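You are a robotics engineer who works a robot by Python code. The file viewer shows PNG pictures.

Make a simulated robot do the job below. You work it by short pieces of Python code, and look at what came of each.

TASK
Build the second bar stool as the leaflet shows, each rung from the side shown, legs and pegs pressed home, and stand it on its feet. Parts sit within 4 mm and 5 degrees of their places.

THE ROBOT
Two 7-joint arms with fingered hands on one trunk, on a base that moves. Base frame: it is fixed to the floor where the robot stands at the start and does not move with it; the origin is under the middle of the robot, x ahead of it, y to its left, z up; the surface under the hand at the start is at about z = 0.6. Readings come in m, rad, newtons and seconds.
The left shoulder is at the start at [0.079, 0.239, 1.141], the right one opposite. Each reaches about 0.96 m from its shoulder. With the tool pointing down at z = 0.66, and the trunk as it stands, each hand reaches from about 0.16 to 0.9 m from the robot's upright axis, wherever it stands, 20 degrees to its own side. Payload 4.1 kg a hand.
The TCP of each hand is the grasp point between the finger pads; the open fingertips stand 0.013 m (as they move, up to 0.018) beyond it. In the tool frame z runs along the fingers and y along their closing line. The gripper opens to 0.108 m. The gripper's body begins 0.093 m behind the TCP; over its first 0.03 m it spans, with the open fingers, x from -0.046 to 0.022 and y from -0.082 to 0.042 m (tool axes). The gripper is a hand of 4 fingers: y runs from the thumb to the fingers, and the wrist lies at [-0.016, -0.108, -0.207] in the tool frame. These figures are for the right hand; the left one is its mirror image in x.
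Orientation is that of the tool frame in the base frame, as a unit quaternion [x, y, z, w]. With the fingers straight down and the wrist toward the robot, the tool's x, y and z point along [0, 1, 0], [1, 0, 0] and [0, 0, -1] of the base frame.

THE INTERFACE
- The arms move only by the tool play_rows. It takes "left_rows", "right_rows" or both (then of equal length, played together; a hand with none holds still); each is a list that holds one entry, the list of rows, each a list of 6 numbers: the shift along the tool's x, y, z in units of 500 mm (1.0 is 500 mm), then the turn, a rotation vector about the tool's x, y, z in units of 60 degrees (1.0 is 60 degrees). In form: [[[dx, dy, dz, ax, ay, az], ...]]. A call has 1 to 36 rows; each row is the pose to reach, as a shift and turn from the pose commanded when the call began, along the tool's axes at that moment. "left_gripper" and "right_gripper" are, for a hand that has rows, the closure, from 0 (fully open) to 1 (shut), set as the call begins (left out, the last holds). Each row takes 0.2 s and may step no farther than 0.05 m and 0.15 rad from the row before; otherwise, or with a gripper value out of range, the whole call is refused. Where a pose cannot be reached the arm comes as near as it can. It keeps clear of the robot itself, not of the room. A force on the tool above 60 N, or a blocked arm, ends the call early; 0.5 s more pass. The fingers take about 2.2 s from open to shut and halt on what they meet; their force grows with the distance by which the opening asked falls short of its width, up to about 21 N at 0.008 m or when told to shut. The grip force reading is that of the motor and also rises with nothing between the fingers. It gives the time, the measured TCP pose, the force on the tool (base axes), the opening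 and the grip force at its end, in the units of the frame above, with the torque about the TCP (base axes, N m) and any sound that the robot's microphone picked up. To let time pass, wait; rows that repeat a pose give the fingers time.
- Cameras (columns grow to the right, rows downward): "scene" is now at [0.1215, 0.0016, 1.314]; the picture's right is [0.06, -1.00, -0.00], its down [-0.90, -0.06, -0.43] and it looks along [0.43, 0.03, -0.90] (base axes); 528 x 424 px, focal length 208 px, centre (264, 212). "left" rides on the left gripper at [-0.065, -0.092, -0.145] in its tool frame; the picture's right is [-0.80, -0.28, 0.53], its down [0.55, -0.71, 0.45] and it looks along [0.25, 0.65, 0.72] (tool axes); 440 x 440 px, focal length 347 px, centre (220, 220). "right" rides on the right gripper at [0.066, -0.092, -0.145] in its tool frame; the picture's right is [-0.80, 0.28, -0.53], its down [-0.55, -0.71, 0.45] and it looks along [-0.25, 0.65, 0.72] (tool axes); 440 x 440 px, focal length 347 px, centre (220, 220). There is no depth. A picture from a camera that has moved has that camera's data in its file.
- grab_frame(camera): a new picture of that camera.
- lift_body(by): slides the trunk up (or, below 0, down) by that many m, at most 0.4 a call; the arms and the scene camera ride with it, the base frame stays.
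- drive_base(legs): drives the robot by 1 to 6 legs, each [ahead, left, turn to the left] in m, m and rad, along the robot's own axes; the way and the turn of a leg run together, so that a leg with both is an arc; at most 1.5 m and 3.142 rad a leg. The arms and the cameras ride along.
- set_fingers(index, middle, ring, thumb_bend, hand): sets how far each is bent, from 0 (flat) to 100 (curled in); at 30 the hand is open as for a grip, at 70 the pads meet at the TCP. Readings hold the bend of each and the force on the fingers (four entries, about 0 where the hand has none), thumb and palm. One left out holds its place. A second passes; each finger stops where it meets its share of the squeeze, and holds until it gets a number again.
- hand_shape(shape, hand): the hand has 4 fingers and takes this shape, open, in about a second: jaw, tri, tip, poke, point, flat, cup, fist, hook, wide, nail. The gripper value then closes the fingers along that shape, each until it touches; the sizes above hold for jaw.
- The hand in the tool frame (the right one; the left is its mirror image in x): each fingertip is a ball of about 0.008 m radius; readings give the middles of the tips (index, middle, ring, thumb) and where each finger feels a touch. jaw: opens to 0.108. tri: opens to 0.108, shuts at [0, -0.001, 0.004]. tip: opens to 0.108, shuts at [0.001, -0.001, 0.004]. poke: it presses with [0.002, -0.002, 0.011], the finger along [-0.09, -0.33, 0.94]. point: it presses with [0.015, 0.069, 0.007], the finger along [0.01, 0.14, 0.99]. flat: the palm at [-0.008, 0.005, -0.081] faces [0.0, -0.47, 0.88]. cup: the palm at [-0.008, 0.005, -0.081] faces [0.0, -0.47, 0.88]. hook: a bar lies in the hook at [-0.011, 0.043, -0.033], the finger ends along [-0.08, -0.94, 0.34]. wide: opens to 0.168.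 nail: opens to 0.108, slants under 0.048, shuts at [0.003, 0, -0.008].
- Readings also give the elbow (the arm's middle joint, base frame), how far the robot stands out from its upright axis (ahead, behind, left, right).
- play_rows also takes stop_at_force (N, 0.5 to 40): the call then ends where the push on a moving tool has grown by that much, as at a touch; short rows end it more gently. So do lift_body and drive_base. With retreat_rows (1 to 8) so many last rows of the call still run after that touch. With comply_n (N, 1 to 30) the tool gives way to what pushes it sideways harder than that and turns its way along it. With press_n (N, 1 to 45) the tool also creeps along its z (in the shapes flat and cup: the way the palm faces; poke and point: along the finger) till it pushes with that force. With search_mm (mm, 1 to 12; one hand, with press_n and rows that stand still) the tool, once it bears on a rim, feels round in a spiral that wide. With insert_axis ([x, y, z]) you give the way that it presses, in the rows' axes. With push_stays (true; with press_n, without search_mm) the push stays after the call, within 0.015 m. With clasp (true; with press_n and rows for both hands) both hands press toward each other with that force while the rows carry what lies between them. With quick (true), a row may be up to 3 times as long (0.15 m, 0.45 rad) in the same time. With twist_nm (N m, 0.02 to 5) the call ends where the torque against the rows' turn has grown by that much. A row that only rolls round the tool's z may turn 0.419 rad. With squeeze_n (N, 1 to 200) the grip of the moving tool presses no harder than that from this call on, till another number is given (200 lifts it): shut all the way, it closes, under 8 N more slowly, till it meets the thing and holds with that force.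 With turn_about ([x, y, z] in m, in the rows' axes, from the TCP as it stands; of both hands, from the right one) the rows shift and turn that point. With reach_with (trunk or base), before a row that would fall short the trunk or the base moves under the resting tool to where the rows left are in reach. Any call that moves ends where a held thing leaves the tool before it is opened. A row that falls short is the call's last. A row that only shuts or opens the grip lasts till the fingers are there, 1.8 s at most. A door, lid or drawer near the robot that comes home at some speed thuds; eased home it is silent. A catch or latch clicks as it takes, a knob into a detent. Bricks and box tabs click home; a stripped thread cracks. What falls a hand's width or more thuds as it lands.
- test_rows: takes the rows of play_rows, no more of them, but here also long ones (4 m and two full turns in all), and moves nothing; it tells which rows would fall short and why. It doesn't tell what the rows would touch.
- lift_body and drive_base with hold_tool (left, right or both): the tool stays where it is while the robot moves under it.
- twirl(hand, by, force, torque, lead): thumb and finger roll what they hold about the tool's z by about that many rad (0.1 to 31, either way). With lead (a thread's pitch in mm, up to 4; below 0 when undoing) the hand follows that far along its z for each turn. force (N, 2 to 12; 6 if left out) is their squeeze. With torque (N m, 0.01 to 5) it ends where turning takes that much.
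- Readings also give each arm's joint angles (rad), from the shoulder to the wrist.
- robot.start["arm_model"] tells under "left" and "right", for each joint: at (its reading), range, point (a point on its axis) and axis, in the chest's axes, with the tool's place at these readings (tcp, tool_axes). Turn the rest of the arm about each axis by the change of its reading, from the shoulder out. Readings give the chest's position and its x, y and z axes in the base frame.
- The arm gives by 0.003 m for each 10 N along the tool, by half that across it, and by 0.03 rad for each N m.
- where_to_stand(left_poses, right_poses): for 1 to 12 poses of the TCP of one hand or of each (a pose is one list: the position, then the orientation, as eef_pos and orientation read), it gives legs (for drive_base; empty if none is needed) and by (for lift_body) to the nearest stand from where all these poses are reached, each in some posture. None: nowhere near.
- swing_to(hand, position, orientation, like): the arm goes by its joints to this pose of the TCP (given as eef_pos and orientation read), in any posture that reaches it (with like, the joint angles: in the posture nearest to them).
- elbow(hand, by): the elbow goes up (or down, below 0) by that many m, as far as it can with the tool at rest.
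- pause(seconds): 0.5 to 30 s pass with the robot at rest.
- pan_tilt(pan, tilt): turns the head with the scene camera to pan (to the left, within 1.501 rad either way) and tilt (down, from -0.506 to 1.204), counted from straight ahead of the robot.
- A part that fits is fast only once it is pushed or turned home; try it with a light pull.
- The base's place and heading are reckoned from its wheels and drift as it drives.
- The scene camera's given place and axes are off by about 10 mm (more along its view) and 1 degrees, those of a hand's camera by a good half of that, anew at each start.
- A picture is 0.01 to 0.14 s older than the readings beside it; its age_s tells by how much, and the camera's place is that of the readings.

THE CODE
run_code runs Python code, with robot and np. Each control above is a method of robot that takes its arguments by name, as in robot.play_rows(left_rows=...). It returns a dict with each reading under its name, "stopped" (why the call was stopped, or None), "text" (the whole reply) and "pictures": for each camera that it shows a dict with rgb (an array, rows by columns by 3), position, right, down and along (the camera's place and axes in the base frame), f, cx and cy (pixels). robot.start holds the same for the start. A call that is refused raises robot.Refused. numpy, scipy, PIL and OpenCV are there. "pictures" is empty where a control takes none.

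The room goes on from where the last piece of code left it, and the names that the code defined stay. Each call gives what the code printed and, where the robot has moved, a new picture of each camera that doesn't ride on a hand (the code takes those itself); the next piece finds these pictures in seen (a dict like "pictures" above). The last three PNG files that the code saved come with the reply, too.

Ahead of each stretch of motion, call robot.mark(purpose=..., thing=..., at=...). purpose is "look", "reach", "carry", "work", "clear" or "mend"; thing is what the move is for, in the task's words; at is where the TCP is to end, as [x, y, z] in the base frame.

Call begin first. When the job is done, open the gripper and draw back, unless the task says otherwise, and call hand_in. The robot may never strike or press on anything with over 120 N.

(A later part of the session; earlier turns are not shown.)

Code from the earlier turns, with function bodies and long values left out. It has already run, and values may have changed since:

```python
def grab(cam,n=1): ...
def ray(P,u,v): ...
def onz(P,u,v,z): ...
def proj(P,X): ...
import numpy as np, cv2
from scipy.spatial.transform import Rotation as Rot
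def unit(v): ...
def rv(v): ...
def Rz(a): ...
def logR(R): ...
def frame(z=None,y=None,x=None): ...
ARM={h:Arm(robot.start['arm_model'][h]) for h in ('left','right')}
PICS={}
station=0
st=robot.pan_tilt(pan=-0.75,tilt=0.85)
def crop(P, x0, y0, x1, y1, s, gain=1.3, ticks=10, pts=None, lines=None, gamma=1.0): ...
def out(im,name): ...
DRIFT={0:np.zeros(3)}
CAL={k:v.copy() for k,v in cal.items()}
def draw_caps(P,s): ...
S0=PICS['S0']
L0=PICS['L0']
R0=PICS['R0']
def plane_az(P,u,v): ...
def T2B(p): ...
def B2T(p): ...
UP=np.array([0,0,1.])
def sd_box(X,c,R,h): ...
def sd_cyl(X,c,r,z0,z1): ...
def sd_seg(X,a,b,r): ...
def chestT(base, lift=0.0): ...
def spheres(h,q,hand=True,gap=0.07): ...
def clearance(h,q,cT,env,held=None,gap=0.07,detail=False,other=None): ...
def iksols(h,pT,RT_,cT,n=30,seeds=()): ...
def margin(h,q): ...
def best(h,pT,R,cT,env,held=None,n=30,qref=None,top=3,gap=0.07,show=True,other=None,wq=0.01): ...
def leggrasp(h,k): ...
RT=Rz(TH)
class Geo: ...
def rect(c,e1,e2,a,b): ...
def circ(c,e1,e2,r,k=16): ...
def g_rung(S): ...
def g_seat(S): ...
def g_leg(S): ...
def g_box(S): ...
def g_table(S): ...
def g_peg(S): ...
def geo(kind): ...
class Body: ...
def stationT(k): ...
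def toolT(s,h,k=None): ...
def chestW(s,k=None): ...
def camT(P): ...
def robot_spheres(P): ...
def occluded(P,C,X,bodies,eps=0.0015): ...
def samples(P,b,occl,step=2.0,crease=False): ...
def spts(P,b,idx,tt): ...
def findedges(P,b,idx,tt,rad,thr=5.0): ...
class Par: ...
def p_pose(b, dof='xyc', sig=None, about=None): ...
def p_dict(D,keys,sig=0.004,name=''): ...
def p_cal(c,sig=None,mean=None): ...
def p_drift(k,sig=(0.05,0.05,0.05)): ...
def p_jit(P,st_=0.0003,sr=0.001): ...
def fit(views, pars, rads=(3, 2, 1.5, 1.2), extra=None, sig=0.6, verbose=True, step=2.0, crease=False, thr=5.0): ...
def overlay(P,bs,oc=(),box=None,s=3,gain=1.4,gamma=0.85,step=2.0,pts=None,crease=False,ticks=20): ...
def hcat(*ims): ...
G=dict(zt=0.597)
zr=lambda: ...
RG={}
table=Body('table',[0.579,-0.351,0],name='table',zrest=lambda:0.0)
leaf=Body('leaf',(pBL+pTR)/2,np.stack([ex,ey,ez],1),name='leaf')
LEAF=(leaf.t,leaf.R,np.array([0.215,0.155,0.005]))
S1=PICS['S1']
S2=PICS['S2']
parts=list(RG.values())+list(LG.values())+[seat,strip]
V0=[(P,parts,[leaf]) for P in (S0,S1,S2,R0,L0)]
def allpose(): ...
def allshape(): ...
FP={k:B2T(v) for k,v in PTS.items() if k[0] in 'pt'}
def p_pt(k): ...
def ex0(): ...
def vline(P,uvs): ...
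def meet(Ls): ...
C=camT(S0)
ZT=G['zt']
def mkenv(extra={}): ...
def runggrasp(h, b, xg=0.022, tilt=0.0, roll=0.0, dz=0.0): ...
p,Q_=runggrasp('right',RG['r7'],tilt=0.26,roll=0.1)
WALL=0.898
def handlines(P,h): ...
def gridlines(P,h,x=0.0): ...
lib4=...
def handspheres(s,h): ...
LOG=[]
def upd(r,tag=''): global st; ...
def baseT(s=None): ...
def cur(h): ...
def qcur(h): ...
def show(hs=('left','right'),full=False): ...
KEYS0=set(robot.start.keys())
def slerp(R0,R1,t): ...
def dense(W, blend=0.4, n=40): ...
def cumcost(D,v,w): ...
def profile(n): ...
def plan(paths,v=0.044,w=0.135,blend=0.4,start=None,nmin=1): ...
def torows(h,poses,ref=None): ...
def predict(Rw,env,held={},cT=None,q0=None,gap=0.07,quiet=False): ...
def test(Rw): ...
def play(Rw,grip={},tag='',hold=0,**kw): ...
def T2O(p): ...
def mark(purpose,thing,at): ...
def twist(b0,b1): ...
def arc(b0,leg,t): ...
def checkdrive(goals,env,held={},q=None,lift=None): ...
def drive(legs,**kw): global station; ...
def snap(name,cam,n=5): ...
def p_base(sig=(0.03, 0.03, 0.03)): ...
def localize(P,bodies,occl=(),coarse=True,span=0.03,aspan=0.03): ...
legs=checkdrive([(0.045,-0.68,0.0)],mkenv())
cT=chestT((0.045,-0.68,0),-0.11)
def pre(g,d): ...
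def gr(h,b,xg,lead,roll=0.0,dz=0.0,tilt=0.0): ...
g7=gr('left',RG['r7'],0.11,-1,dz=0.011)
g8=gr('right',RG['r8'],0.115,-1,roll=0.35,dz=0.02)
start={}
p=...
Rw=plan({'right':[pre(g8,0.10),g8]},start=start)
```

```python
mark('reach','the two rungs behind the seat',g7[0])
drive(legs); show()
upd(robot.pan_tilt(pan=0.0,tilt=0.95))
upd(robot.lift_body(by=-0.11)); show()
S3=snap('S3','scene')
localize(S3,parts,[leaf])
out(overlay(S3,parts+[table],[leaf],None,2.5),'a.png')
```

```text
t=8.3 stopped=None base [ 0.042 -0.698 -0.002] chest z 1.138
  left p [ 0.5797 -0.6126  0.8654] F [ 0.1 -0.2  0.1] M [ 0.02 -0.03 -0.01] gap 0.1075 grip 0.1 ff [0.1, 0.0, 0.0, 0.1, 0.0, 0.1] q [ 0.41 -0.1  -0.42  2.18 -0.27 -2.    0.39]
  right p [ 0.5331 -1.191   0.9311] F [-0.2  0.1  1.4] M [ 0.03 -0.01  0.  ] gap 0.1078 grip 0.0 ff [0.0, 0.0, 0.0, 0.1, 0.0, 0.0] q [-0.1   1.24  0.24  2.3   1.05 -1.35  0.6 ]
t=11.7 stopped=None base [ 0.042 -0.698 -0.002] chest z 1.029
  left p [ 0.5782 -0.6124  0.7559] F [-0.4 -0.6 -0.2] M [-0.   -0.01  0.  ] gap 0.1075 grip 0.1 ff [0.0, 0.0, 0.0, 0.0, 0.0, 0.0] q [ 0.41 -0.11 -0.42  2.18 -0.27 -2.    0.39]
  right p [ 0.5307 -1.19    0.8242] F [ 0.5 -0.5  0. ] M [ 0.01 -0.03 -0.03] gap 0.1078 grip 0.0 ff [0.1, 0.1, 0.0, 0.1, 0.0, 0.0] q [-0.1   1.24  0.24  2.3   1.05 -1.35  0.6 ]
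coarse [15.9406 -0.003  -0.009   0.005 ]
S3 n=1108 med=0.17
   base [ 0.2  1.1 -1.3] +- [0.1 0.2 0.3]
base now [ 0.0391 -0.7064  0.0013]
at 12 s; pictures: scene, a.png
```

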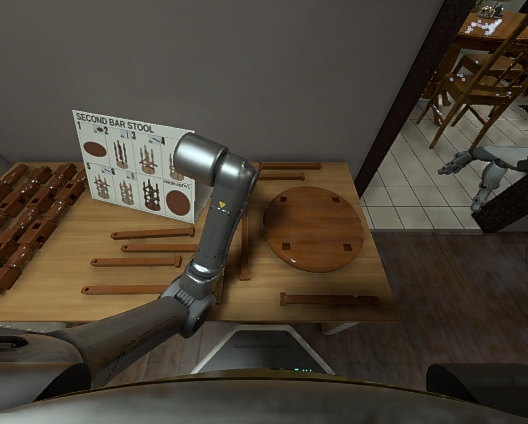

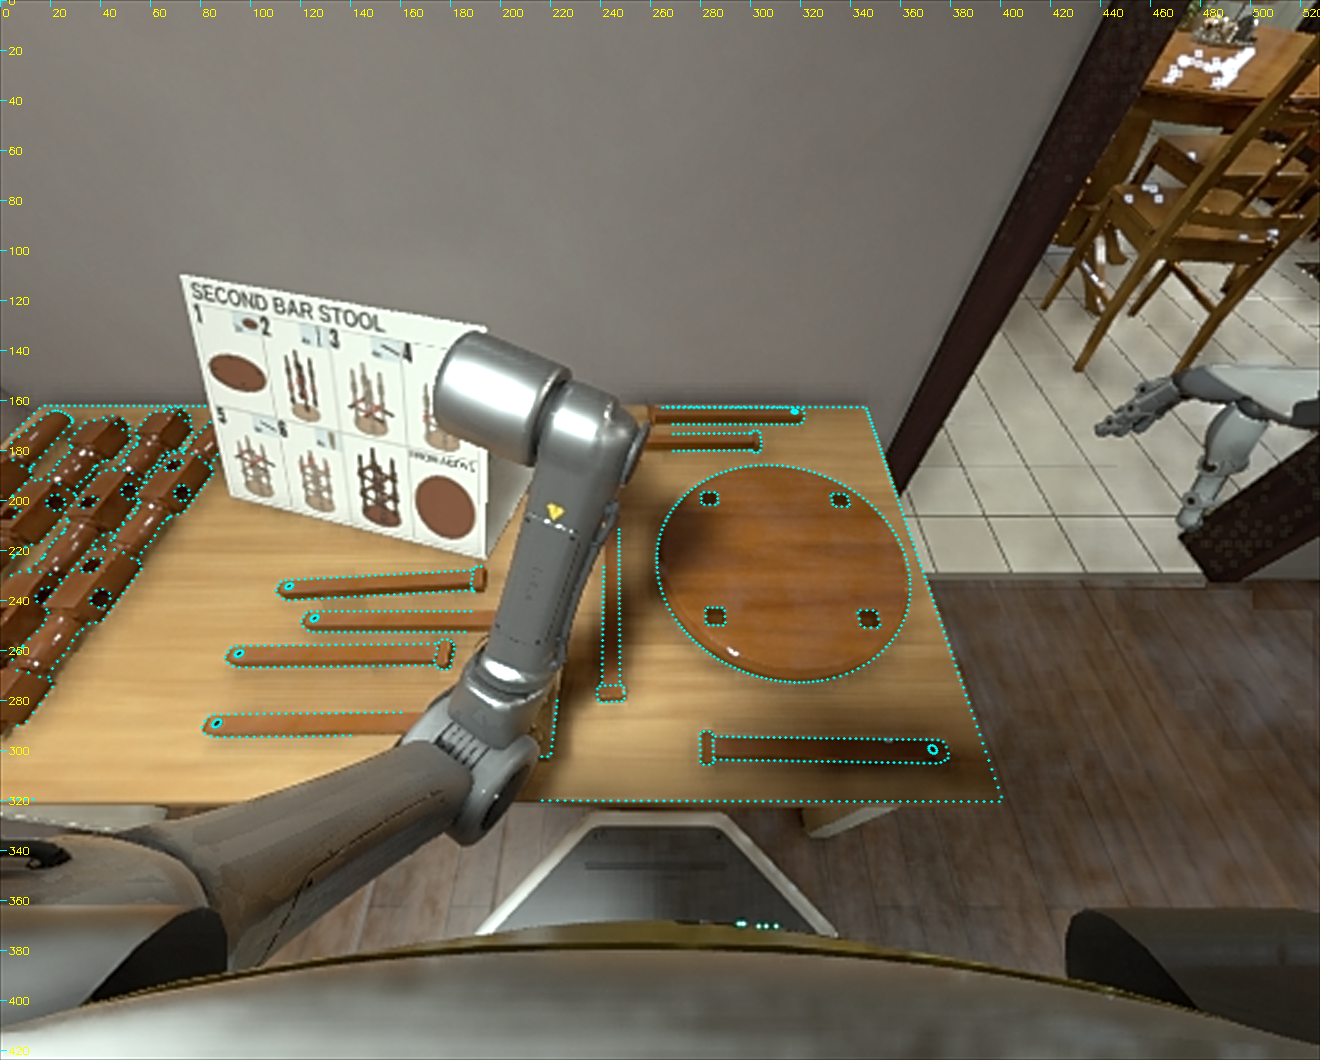

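```python
L1=snap('L1','left'); R1=snap('R1','right')
out(hcat(overlay(L1,parts+[table],[leaf],None,2.2),overlay(R1,parts+[table],[leaf],None,1.4)),'a.png')
out(crop(S3,60,100,210,230,8,1.2),'b.png')
C=camT(S3); print('floor wall line',onz(C,400,229,0),onz(C,400,234,0), 'base',[onz(C,u,v,0.25) for u,v in ((235,324.5),(290,324.5),(191,373),(334,374))])
out(hcat(crop(S3,340,0,480,210,4,1.8)),'c.png')
```

```text
floor wall line [ 0.9165 -1.6359  0.    ] [ 0.8775 -1.6209  0.    ] base [array([ 0.3059, -0.5961,  0.25  ]), array([ 0.3063, -0.8206,  0.25  ]), array([ 0.1491, -0.4493,  0.25  ]), array([ 0.1473, -0.9688,  0.25  ])]
at 12 s; pictures: a.png, b.png, c.png
```

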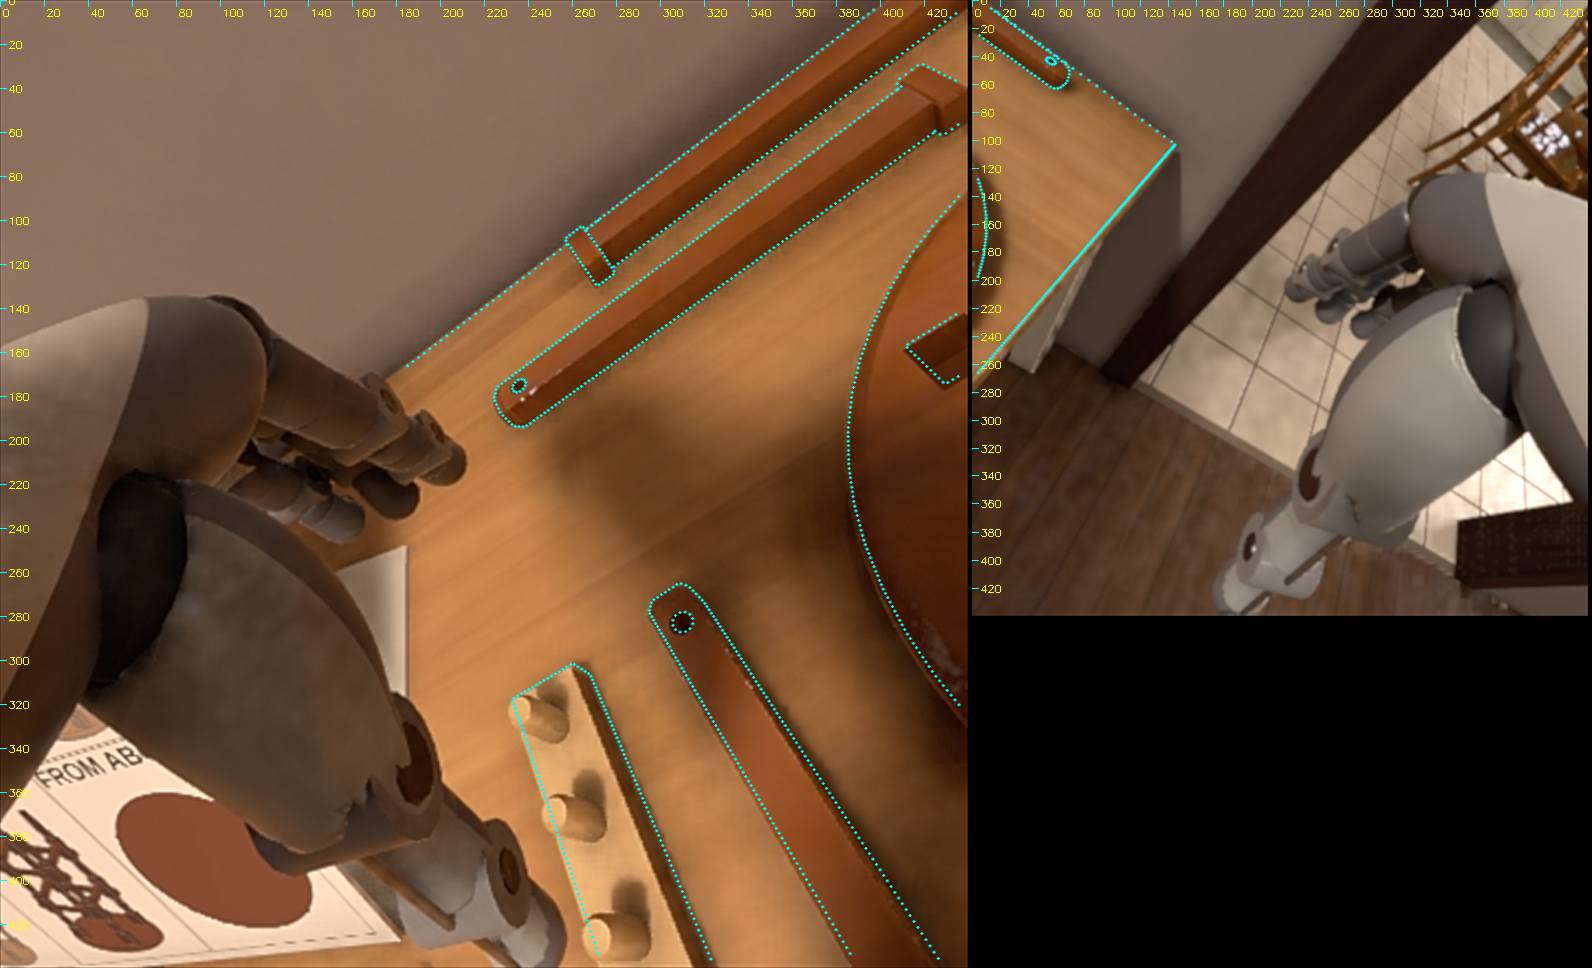

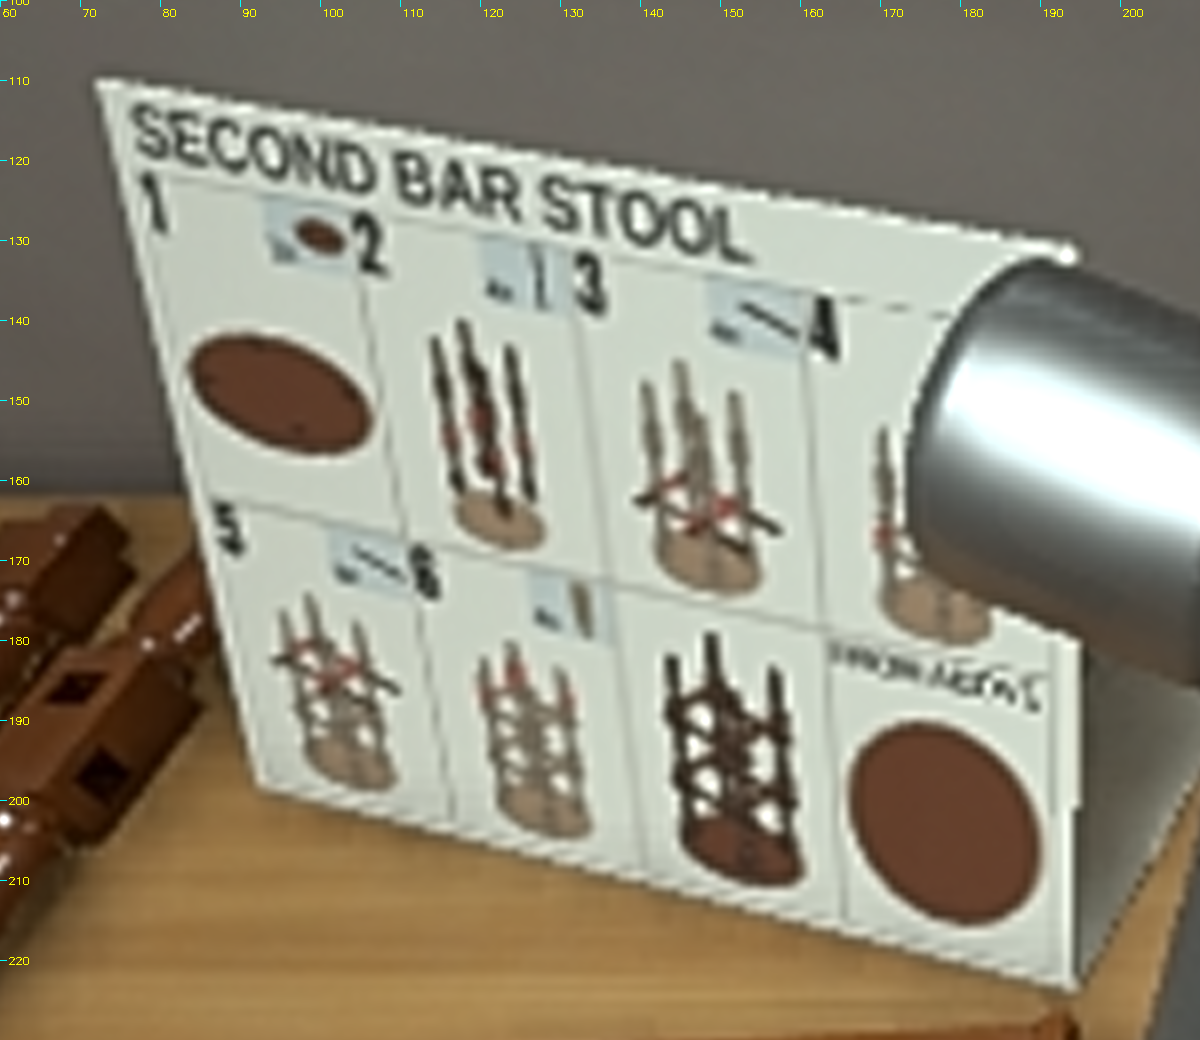

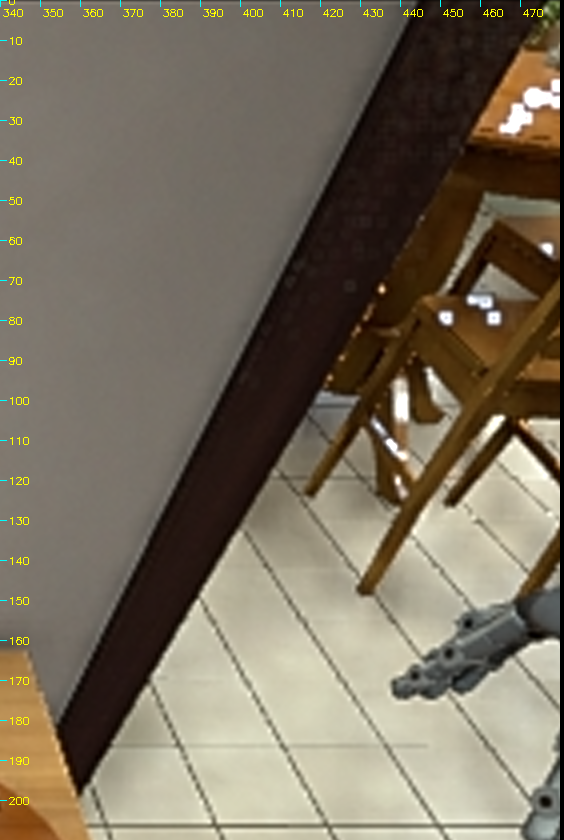

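```python
V0+=[(P,parts,[leaf]) for P in (S3,L1,R1)]
fit(V0,allpose()+allshape()+[p_dict(G,['zt'],0.01)]+[p_cal(c) for c in CAL]+[p_pt(k) for k in FP]+[p_jit(P) for P in (S0,S1,S2,S3)]+[p_base()],rads=(2,1.5,1.3,1.2),extra=ex0)
ZT=G['zt']
print('door frame',meet(vline(S0,[(394.6,92),(421,46),(447.5,0.5)])+vline(S3,[(354.3,182),(442,0.5)])+vline(R0,[(271.5,135),(340,66),(405,0.5)])+vline(R1,[(288,0.5),(93,262)])))
C=camT(R1); print('wall foot',onz(C,66,245,0),onz(C,91,262,0),onz(C,93,267,0),onz(C,112,277,0))
for k in ('r7','r8'): print(RG[k].pose()[0])
out(crop(R1,0,160,200,320,5,2.2),'a.png')
g7=gr('left',RG['r7'],0.11,-1,dz=0.0105)
Rw=plan({'left':[pre(g7,0.06)]}); predict(Rw,mkenv(),gap=0.05); test(Rw)
```

```text
S0 n=1162 med=0.11 | S1 n=672 med=0.08 | S2 n=841 med=0.11 | R0 n=960 med=0.15 | L0 n=166 med=0.16 | S3 n=1106 med=0.14 | L1 n=822 med=0.14 | R1 n=92 med=0.16
   r1:xyc [0.5 0.7 3.3] +- [1.2 0.9 2. ]
   r2:xyc [0.6 0.6 0.8] +- [1.2 1.  2.5]
   r3:xyc [0.4 0.6 1.1] +- [1.  0.9 2.2]
   r4:xyc [0.4 0.5 2.4] +- [0.9 0.9 2.3]
   r5:xyc [1.3 0.5 3.5] +- [1.3 1.2 1.8]
   r6:xyc [ 0.9 -1.3  2.9] +- [1.4 1.5 2.4]
   r7:xyc [ 0.6  1.6 -2.4] +- [2.  1.6 2. ]
   r8:xyc [ 0.6  1.1 -2.5] +- [2.3 1.4 2.3]
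   leg1:xyc [-0.   1.1  0.2] +- [1.1 1.1 2.3]
   leg2:xyc [-0.2  1.2  0.4] +- [1.3 1.2 2. ]
   leg3:xyc [0.1 1.1 0.7] +- [1.3 1.1 1.9]
   leg4:xyc [0.4 0.8 0.5] +- [1.1 0.7 1.7]
   seat:xyc [1.3 0.2 3.7] +- [1.8 1.5 2. ]
   strip:xyc [-0.1  0.7  3.1] +- [1.3 1.  1.8]
   ['w', 'h', 'L', 'th', 'wh', 'xh', 'rh'] [ 19.6  19.8 252.5  13.5  29.7 235.5   4.6] +- [0.1 0.1 0.6 0.3 0.3 0.5 0.1]
   ['R', 't', 'a', 'm'] [168.1  30.4 188.   23.9] +- [0.3 0.3 0.4 0.2]
   ['b', 'tl', 'tw', 'z1', 'lo', 'D', 'e', 'm', 'r0', 'r1', 'r2', 'r3', 'r4', 'r5', 'r6', 'f0', 'f1', 'H'] [ 39.6  19.6  23.6  50.1 153.4 176.1  24.7  20.4  20.1  18.   16.2  18.6  15.5  17.7  19.1  18.9  13.7 503.6] +- [0.2 0.6 0.5 0.6 0.5 0.5 0.4 0.3 1.1 0.6 0.4 0.3 0.3 0.4 1.  0.5 0.4 1. ]
   ['a', 'b', 'h'] [317.6  32.1  18.5] +- [0.7 0.1 0.4]
   ['zt'] [595.] +- [1.8]
   cal scene [ 2.8  3.  13.4  9.9  0.3 -5. ] +- [0.5 0.7 1.  0.8 1.  1.2]
   cal left [ 4.5 -6.2 -4.2 -7.7 -8.  -5. ] +- [0.7 0.7 1.4 1.5 1.5 1.1]
   cal right [ 2.6 -1.5 -0.8 -3.   0.4 -2.4] +- [0.8 0.7 1.5 1.3 1.3 1.3]
   base [ 0.5  0.2 -1.1] +- [0.9 1.4 0.9]
door frame (array([ 0.9053, -1.1565]), array([ 0.0028,  0.0001, -0.0004,  0.0029, -0.004 ,  0.0032, -0.0013, -0.0043, -0.0004,  0.0018]))
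wall foot [ 0.8999 -1.0701  0.    ] [ 0.8937 -1.1531  0.    ] [ 0.8837 -1.1655  0.    ] [ 0.8864 -1.2262  0.    ]
[ 0.7934 -0.8616  0.6048]
[ 0.8551 -0.7034  0.6048]
  left rows 8 err 0.000/0.00 margin 0.05 qend [ 0.85 -0.18 -0.37  1.11 -0.16 -1.36  0.68] bwall:fing@7=0.050 table:up@0=0.040 body:up@2=0.048
  test: every row is in reach
at 12 s; pictures: scene, a.png
```

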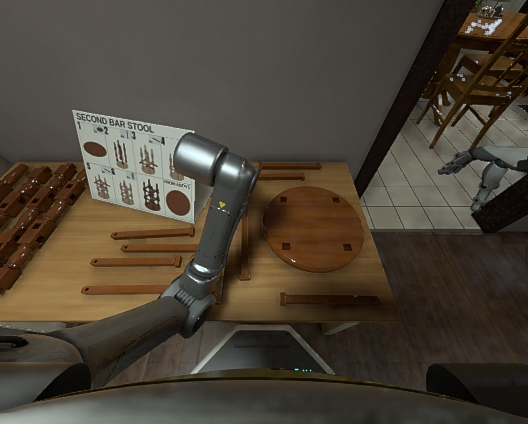

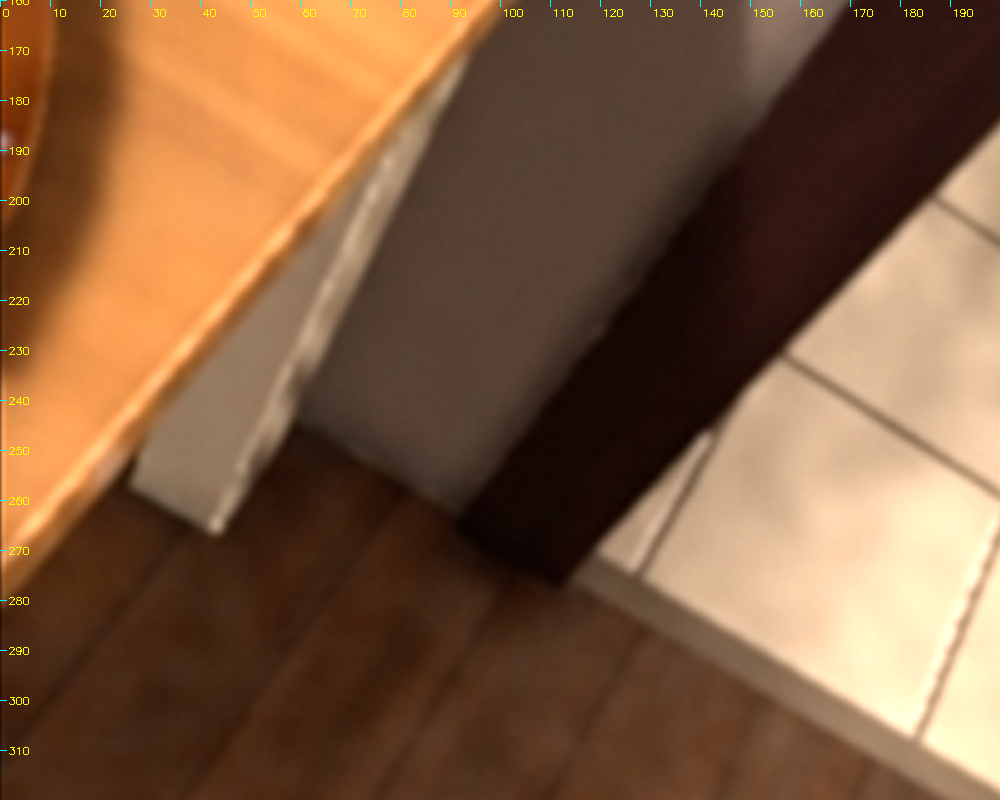

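```python
WALL=0.898
g8=gr('right',RG['r8'],0.115,-1,roll=-0.35,dz=0.02)
wait8=(np.array([0.70,-1.0,0.745]),slerp(cur('right')[1],g8[1],0.6))
Rw=plan({'left':[pre(g7,0.055)],'right':[wait8]}); predict(Rw,mkenv(),gap=0.05)
if test(Rw):
    mark('reach','rungs behind the seat',g7[0])
    play(Rw,{'left':0.57,'right':0.57}); show(full=True)
    L2=snap('L2','left'); R2=snap('R2','right'); S4=snap('S4','scene')
    out(hcat(overlay(L2,parts+[table],[leaf],None,1.8),overlay(R2,parts+[table],[leaf],None,1.8)),'a.png')
    for h in ARM: print(h,cur(h)[0]-Rw[h][-1][0],logR(cur(h)[1]@Rw[h][-1][1].T))
```

```text
left rows 8 err 0.000/0.00 margin 0.06 qend [ 0.84 -0.18 -0.37  1.1  -0.16 -1.35  0.69] bwall:fing@7=0.050 table:up@0=0.040 body:up@2=0.048 other:wr@7=0.077
  right rows 8 err 0.000/0.00 margin 0.23 qend [ 0.46  0.81 -0.51  2.05  0.35 -1.31  0.85] other:cam@7=0.077
  test: every row is in reach
t=14.3 stopped=None base [ 0.04  -0.706  0.   ] chest z 1.029 | left joints allow a turn about the tool's z of: [1.571, -1.047] | right joints allow a turn about the tool's z of: [2.094, -4.014]
  left p [ 0.7929 -0.7505  0.6724] F [ 0.6 -0.4  0.3] M [-0.04 -0.01  0.  ] gap 0.047 grip 0.0 ff [0.1, 0.0, 0.0, 0.0, 0.0, 0.0] q [ 0.96  0.13 -0.87  1.23  0.26 -1.37  1.05]
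     tips [[-0.0086, 0.0307, 0.0041], [0.0095, 0.0305, 0.0041], [0.0267, 0.0307, -0.0003], [0.0028, -0.0311, 0.0029]] bend [53.0, 53.0, 53.0, 52.0]
  right p [ 0.7004 -1.0033  0.7441] F [0.8 0.8 0.1] M [-0.01  0.   -0.01] gap 0.047 grip 0.0 ff [0.0, 0.0, 0.0, 0.0, 0.0, 0.0] q [ 0.44  0.8  -0.48  2.06  0.35 -1.32  0.83]
     tips [[0.0093, 0.0305, 0.0037], [-0.0096, 0.0313, 0.0034], [-0.0266, 0.0316, 0.0001], [-0.0038, -0.0307, 0.0034]] bend [53.0, 53.0, 52.0, 52.0]
left [0.0013 0.0012 0.0021] [ 0.0017  0.0011 -0.0059]
right [ 0.0004 -0.0033 -0.0009] [0.0023 0.0037 0.0017]
at 14 s; pictures: scene, a.png
```

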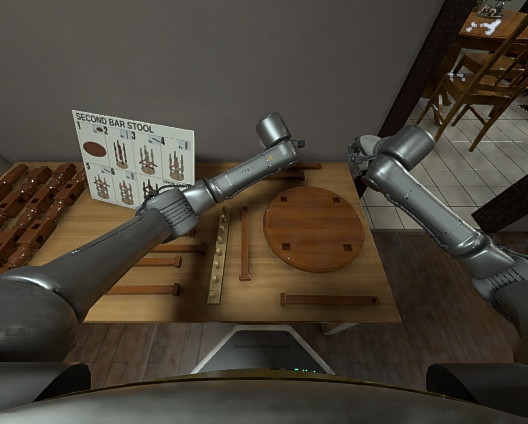

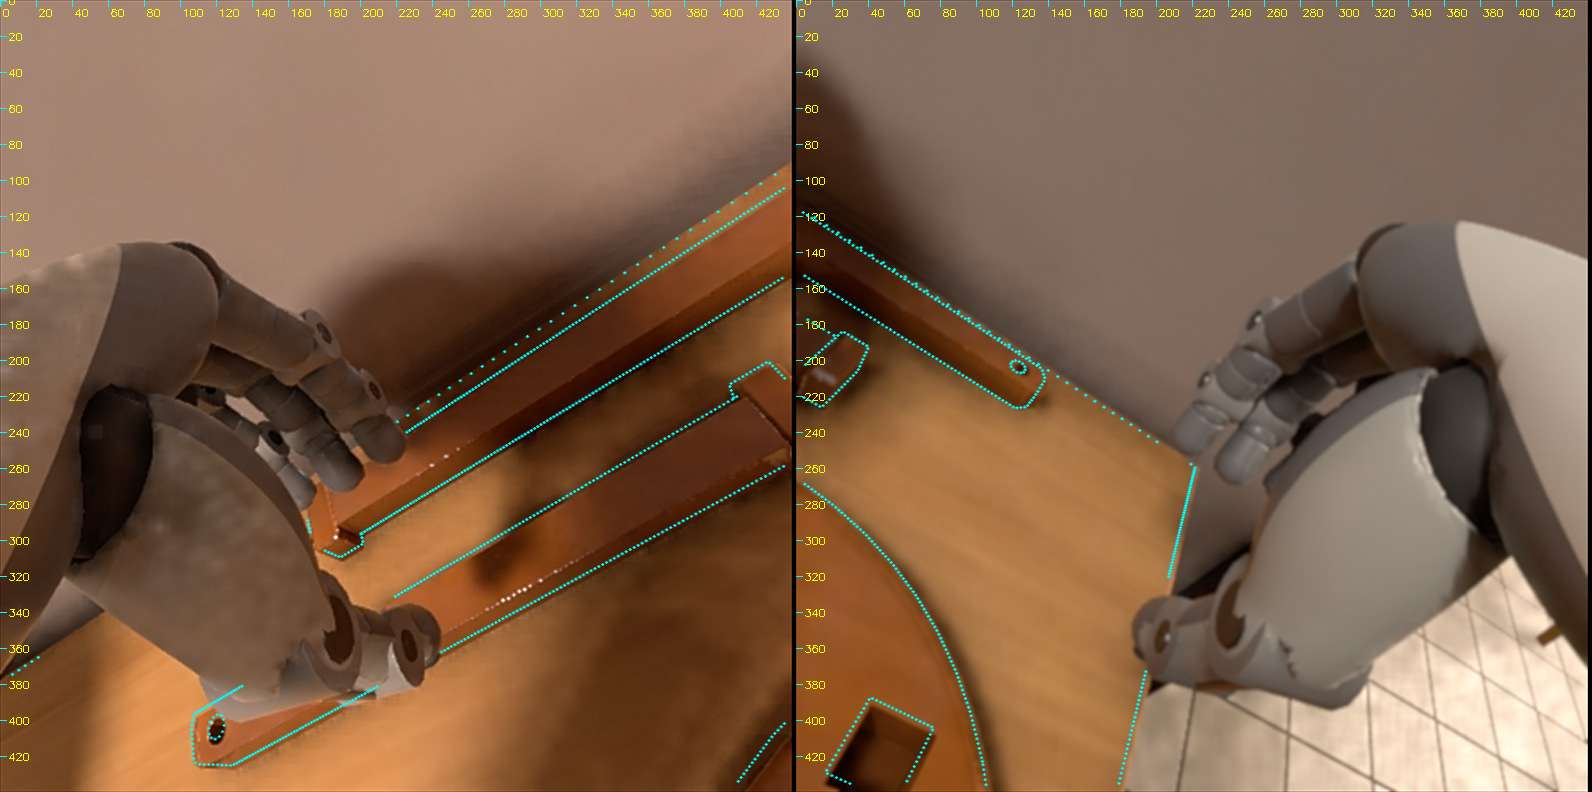

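```python
def cmdpose(h,n=6):
    # commanded pose, read back through no-motion tests
    T=np.array(st[h+'_fingertips']); A=[];B=[]; r=np.random.default_rng(1)
    for i in range(n):
        d=r.uniform(-0.25,0.25,3); t=robot.test_rows(**{h+'_rows':[[list(d/0.5)+[0,0,0]]]})
        k=[k for k in t if 'fingertips' in k]
        if k: A.append(T+d); B.append(np.array(t[k[0]]))
    A=np.vstack(A);B=np.vstack(B); R=Rot.align_vectors(B-B.mean(0),A-A.mean(0))[0].as_matrix(); p=B.mean(0)-R@A.mean(0)
    t,Q=stationT(station); return t+Q@p,Q@R
for h in ARM:
    p,R=cmdpose(h); print(h,'meas-cmd',cur(h)[0]-p,logR(cur(h)[1]@R.T))
V0+=[(P,parts,[leaf]) for P in (S4,L2,R2)]
fit(V0,allpose()+allshape()+[p_dict(G,['zt'],0.01)]+[p_cal(c) for c in CAL]+[p_pt(k) for k in FP]+[p_jit(P) for P in (S0,S1,S2,S3,S4,L1,L2,R1,R2,R0,L0)]+[p_base()],rads=(2,1.5,1.3,1.2),extra=ex0)
ZT=G['zt']
out(hcat(overlay(R2,parts,[leaf],(0,370,110,440),8),overlay(L1,parts,[leaf],(370,110,440,200),8)),'a.png')
out(crop(L1,210,250,350,440,6,1.5),'b.png')
```

```text
left meas-cmd [0.0012 0.0014 0.0023] [ 0.0027  0.0008 -0.004 ]
right meas-cmd [ 0.0004 -0.004  -0.0005] [0.002  0.0053 0.0005]
S0 n=1149 med=0.11 | S1 n=676 med=0.09 | S2 n=839 med=0.12 | R0 n=965 med=0.15 | L0 n=171 med=0.14 | S3 n=1110 med=0.14 | L1 n=813 med=0.12 | R1 n=93 med=0.24 | S4 n=948 med=0.14 | L2 n=520 med=0.11 | R2 n=236 med=0.22
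   r1:xyc [-2.3  0.4 -2.7] +- [0.8 0.7 1.7]
   r2:xyc [-2.2  0.7 -2.5] +- [0.8 0.8 2.2]
   r3:xyc [-1.8  0.5 -2.2] +- [0.7 0.7 1.9]
   r4:xyc [-1.5  0.6 -1.9] +- [0.7 0.7 1.9]
   r5:xyc [-2.7  1.3 -4.3] +- [0.9 0.9 1.3]
   r6:xyc [-2.4  3.2 -2.7] +- [0.9 1.  1.8]
   r7:xyc [-4.   0.8 -0.4] +- [1.2 1.2 1.5]
   r8:xyc [-4.8  1.5 -0.8] +- [1.3 1.1 1.7]
   leg1:xyc [-0.9 -1.8 -1.6] +- [1.  0.9 2.1]
   leg2:xyc [-1.5 -2.2 -1.5] +- [1.  0.9 1.7]
   leg3:xyc [-1.8 -1.9 -1.8] +- [1.  0.8 1.6]
   leg4:xyc [-1.5 -0.8 -1.9] +- [0.9 0.6 1.4]
   seat:xyc [-3.8  3.  -5.1] +- [1.1 1.1 1.5]
   strip:xyc [-2.   1.2 -3.2] +- [0.9 0.8 1.2]
   ['w', 'h', 'L', 'th', 'wh', 'xh', 'rh'] [ 19.7  19.5 251.7  12.7  30.  235.2   4.6] +- [0.1 0.1 0.4 0.2 0.2 0.3 0.1]
   ['R', 't', 'a', 'm'] [167.4  30.5 186.   24.2] +- [0.2 0.3 0.3 0.1]
   ['b', 'tl', 'tw', 'z1', 'lo', 'D', 'e', 'm', 'r0', 'r1', 'r2', 'r3', 'r4', 'r5', 'r6', 'f0', 'f1', 'H'] [ 39.5  18.9  23.6  50.7 153.5 175.6  24.8  20.3  19.6  17.9  16.1  18.6  15.6  17.6  18.4  18.9  13.6 502.6] +- [0.1 0.6 0.5 0.6 0.4 0.4 0.3 0.3 0.9 0.6 0.4 0.3 0.3 0.4 0.9 0.4 0.4 0.9]
   ['a', 'b', 'h'] [316.4  32.   17.9] +- [0.5 0.1 0.4]
   ['zt'] [598.3] +- [1.2]
   cal scene [ 3.2  3.3 12.9 10.2  1.2 -3. ] +- [0.5 0.7 0.9 0.7 0.8 0.9]
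   cal left [ 4.2 -6.9 -6.1 -6.7 -5.4 -3.2] +- [0.7 0.6 1.1 1.4 1.4 1.1]
   cal right [ 1.3 -1.2 -2.4 -3.3  1.   0.7] +- [0.7 0.7 1.  1.3 1.3 1.2]
   base [-1.1  2.8  0.7] +- [0.7 0.9 0.8]
at 14 s; pictures: scene, a.png, b.png
```

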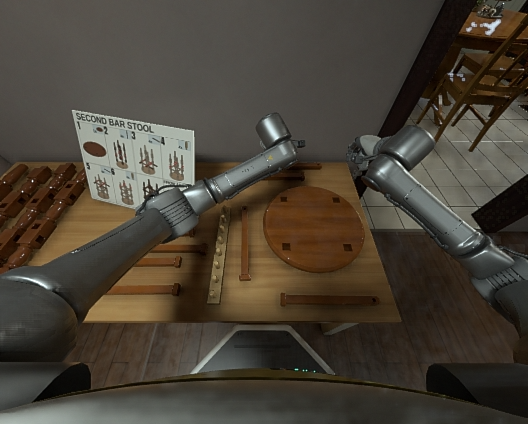

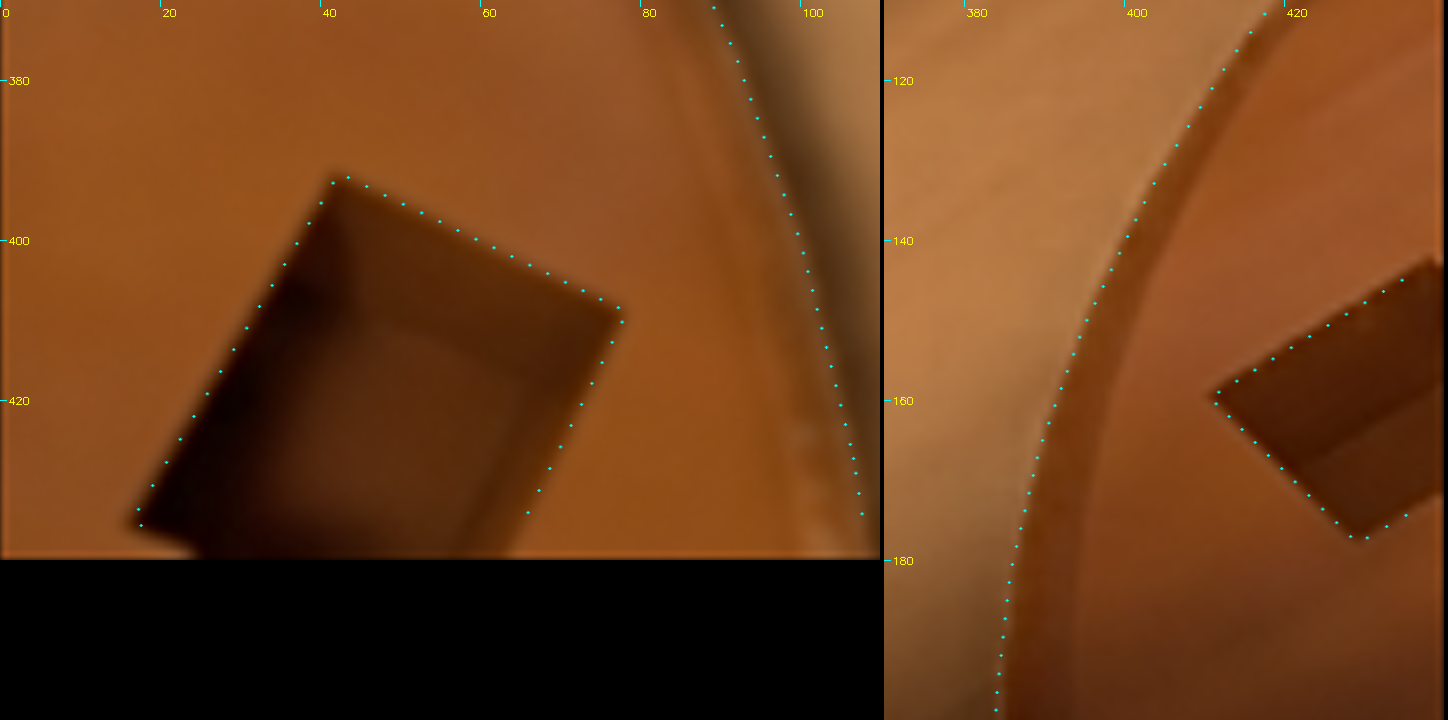

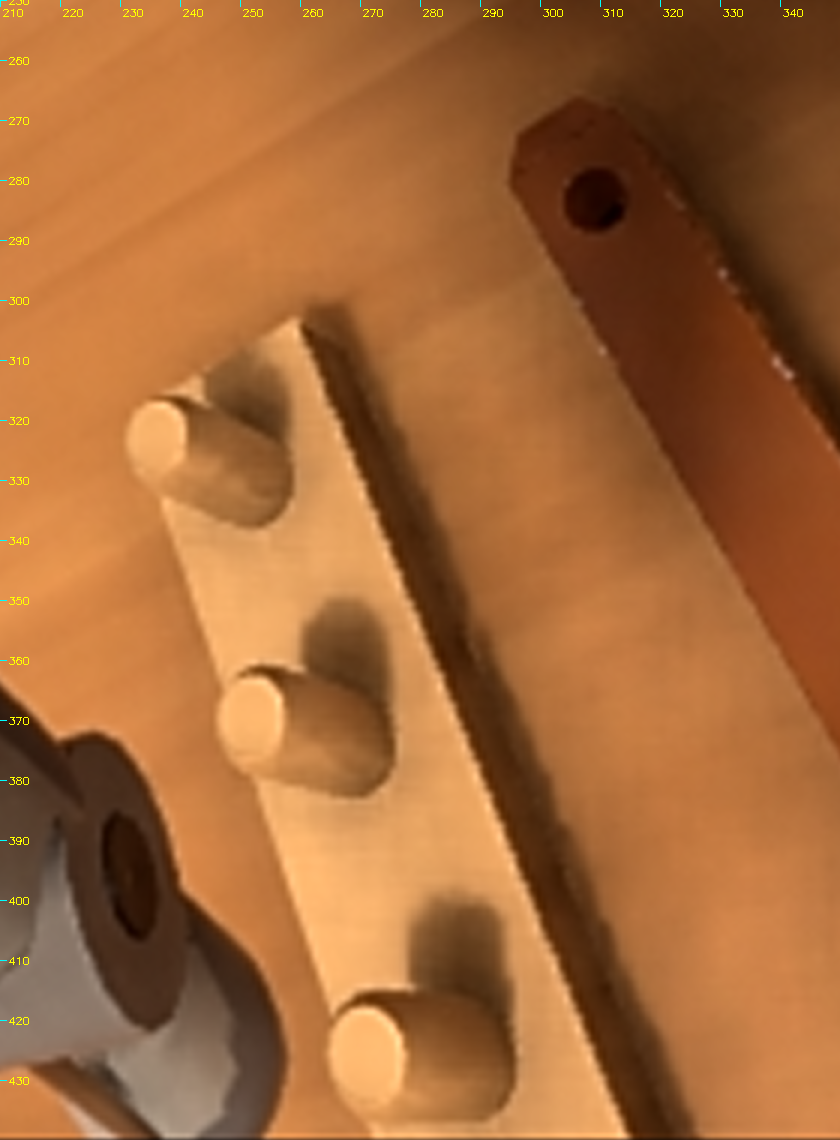

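```python
WALL=RG['r8'].t[0]+0.044
def line(h,p1,R1=None,step=0.02,ref=None):
    p0,R0=cur(h) if ref is None else ref; R1=R0 if R1 is None else R1
    n=max(1,int(np.ceil(max(np.linalg.norm(p1-p0)/step,np.linalg.norm(logR(R0.T@R1))/0.12))))
    return [(p0+(p1-p0)*(i+1)/n,slerp(R0,R1,(i+1)/n)) for i in range(n)]
g7=gr('left',RG['r7'],0.11,-1); pt=g7[0].copy(); pt[2]=ZT+0.012-0.002
rows=line('left',pt,g7[1],0.02); rows.append((pt+UP*0.0025,g7[1]))
play({'left':rows},stop_at_force=2.5,retreat_rows=1); show(['left'],True); print(st['text'][:400]); print('tips bottom',cur('left')[0][2]-0.012,'ZT',ZT)
```

```text
t=17.8 stopped=None base [ 0.039 -0.703  0.001] chest z 1.029 | left joints allow a turn about the tool's z of: [1.571, -0.873] | a touch in row 4; it went on from row 5: 
  left p [ 0.7873 -0.7518  0.6204] F [-0.7 -0.2 -0.5] M [ 0.03 -0.   -0.02] gap 0.047 grip 0.0 ff [0.0, 0.0, 0.1, 0.0, 0.0, 0.1] q [ 0.92  0.09 -0.91  1.13  0.21 -1.28  1.08]
     tips [[-0.0086, 0.0307, 0.0041], [0.0095, 0.0305, 0.0041], [0.0267, 0.0307, -0.0003], [0.0028, -0.0311, 0.0029]] bend [53.0, 53.0, 53.0, 52.0]
time: 17.8
left_eef_pos: [1.0331, -0.345, 0.6204]
left_orientation: [0.53, 0.848, 0.0, -0.002]
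left_ft_force: [-0.5, -0.5, -0.5]
left_moment: [0.03, 0.01, -0.02]
left_finger_gap: 0.047
left_gripper_force: 0.0
left_shape: jaw
left_bend: [53.0, 53.0, 53.0, 52.0]
left_finger forces: [0.0, 0.0, 0.1, 0.0, 0.0, 0.1]
left_fingertips: [[-0.0086, 0.0307, 0.0041], [0.0095, 0.0305, 0.0041], [0.0267, 0.0307, 
tips bottom 0.6083999999999999 ZT 0.5982573215177059
at 18 s; pictures: scene
```

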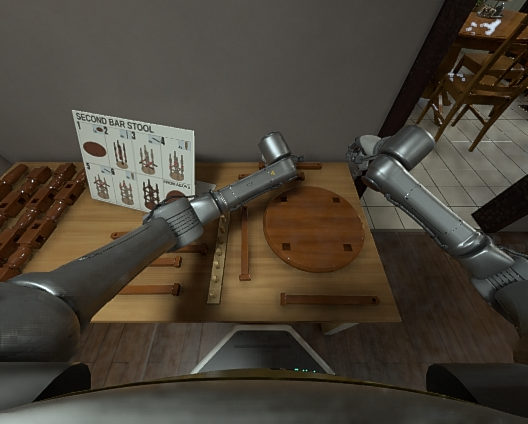

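```python
print(st['text'][-600:])
L3=snap('L3','left'); R3=snap('R3','right')
C=camT(L3); p,R=cur('left'); tp=proj(C,p+np.array(st['left_fingertips'])@R.T)
out(hcat(overlay(L3,parts+[table],[leaf],(100,150,440,440),3.5,pts=[(tp,(255,0,0),2)]),overlay(R3,parts+[table],[leaf],(0,60,120,260),3)),'a.png')
for h in ['left']:
    p,R=cmdpose(h); print(h,'meas-cmd',cur(h)[0]-p,logR(cur(h)[1]@R.T))
```

```text
, 0.0037], [-0.0096, 0.0313, 0.0034], [-0.0266, 0.0316, 0.0001], [-0.0038, -0.0307, 0.0034]]
right_joint angles: [0.443, 0.801, -0.485, 2.059, 0.354, -1.321, 0.831]
right_elbow: [0.7672, -0.957, 0.7976]
left joints allow a turn about the tool's z of: [1.571, -0.873]
a touch in row 4; it went on from row 5
trunk travel left (down, up): [-0.536, 0.404]
robot x, y, heading: [0.3332, -0.6153, 0.434]
stands out: [0.818, 0.289, 0.306, 0.575]
chest position: [0.3379, -0.6172, 1.0292]
chest axes: [[0.9078, 0.4194, -0.0042], [-0.4194, 0.9078, 0.0015], [0.0045, 0.0004, 1.0]]
head pan, tilt: [0.0, 0.949]
left meas-cmd [ 0.0001 -0.0001  0.0005] [0.004  0.0037 0.0008]
at 18 s; pictures: scene, a.png
```

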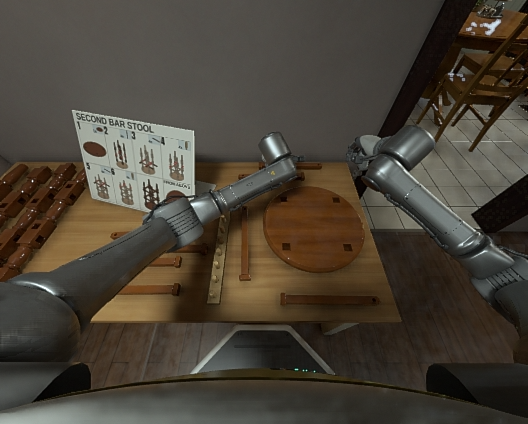

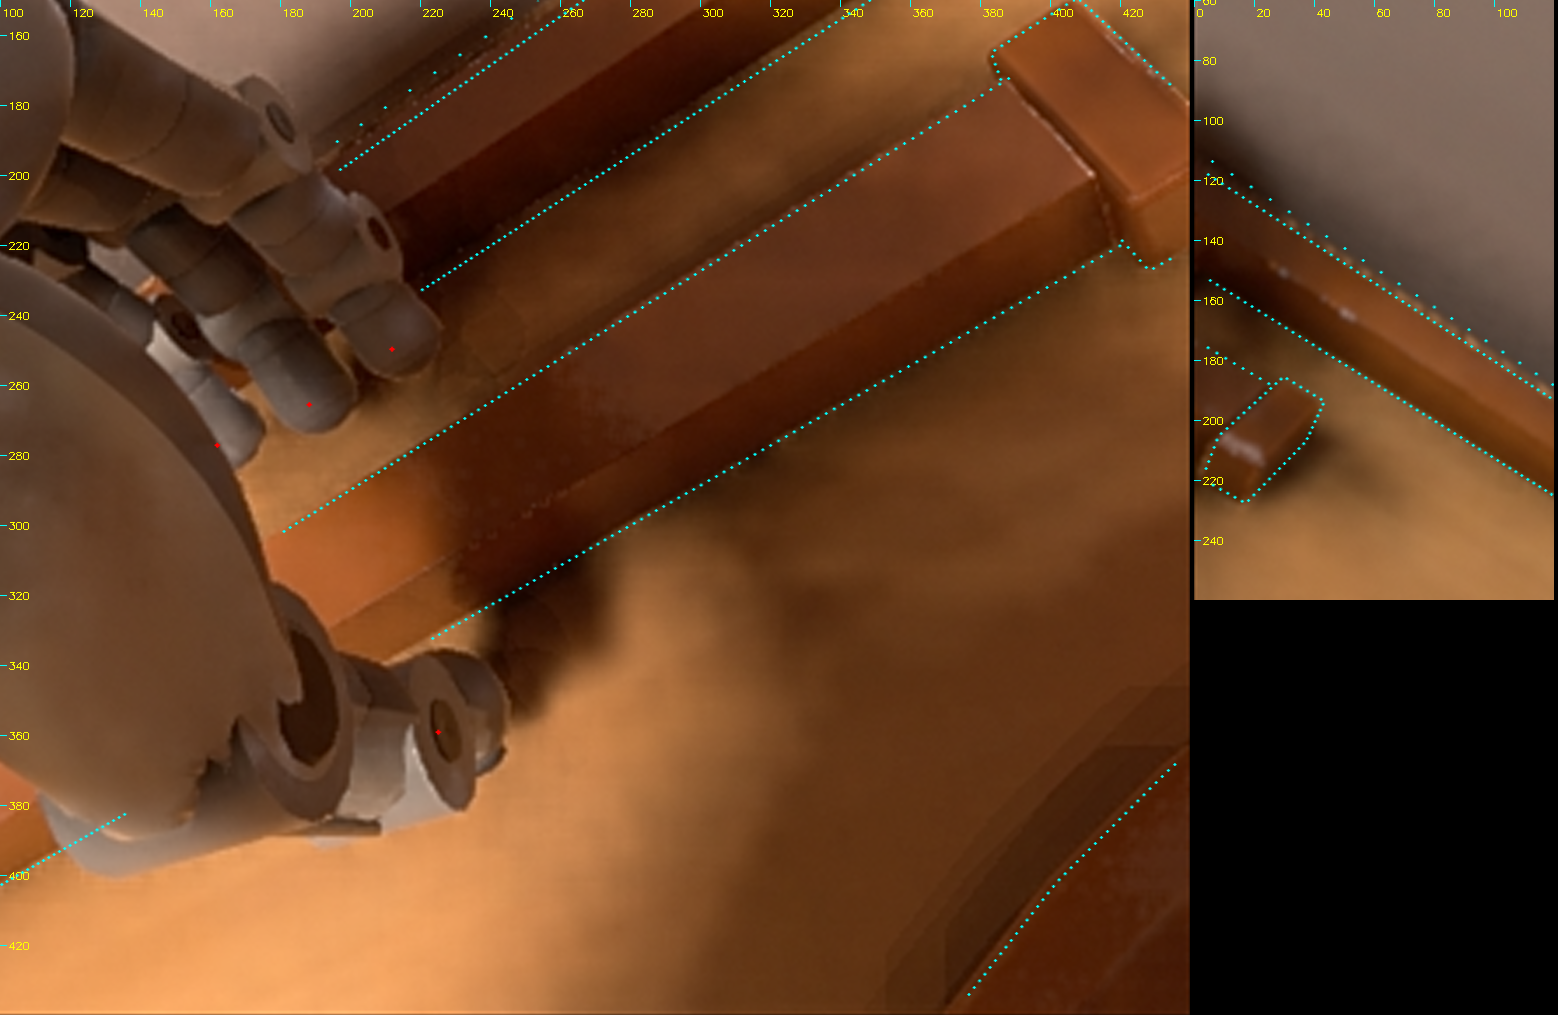

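```python
pt=g7[0].copy(); pt[2]=ZT+0.0148
play({'left':line('left',pt,g7[1],0.004)},hold=2); show(['left'],True)
```

```text
t=18.7 stopped=None base [ 0.039 -0.703  0.001] chest z 1.029 | left_mean force: [-0.65, 0.31, 1.42] | left_touch: [[-0.0137, 0.0321, 0.0135], [0.0137, 0.029, 0.0132], None, None] | right_mean force: [-0.29, -0.16, -0.25] | left joints allow a turn about the tool's z of: [1.396, -0.873]
  left p [ 0.7878 -0.7526  0.6121] F [1.1 0.  1. ] M [ 0.02 -0.04  0.01] gap 0.047 grip 0.1 ff [0.9, 1.1, 0.0, 0.0, 0.0, 0.0] q [ 0.91  0.09 -0.91  1.12  0.21 -1.25  1.08]
     tips [[-0.0086, 0.0307, 0.0041], [0.0095, 0.0305, 0.0041], [0.0267, 0.0307, -0.0003], [0.0028, -0.0311, 0.0029]] bend [53.0, 53.0, 53.0, 52.0]
at 19 s; pictures: scene
```

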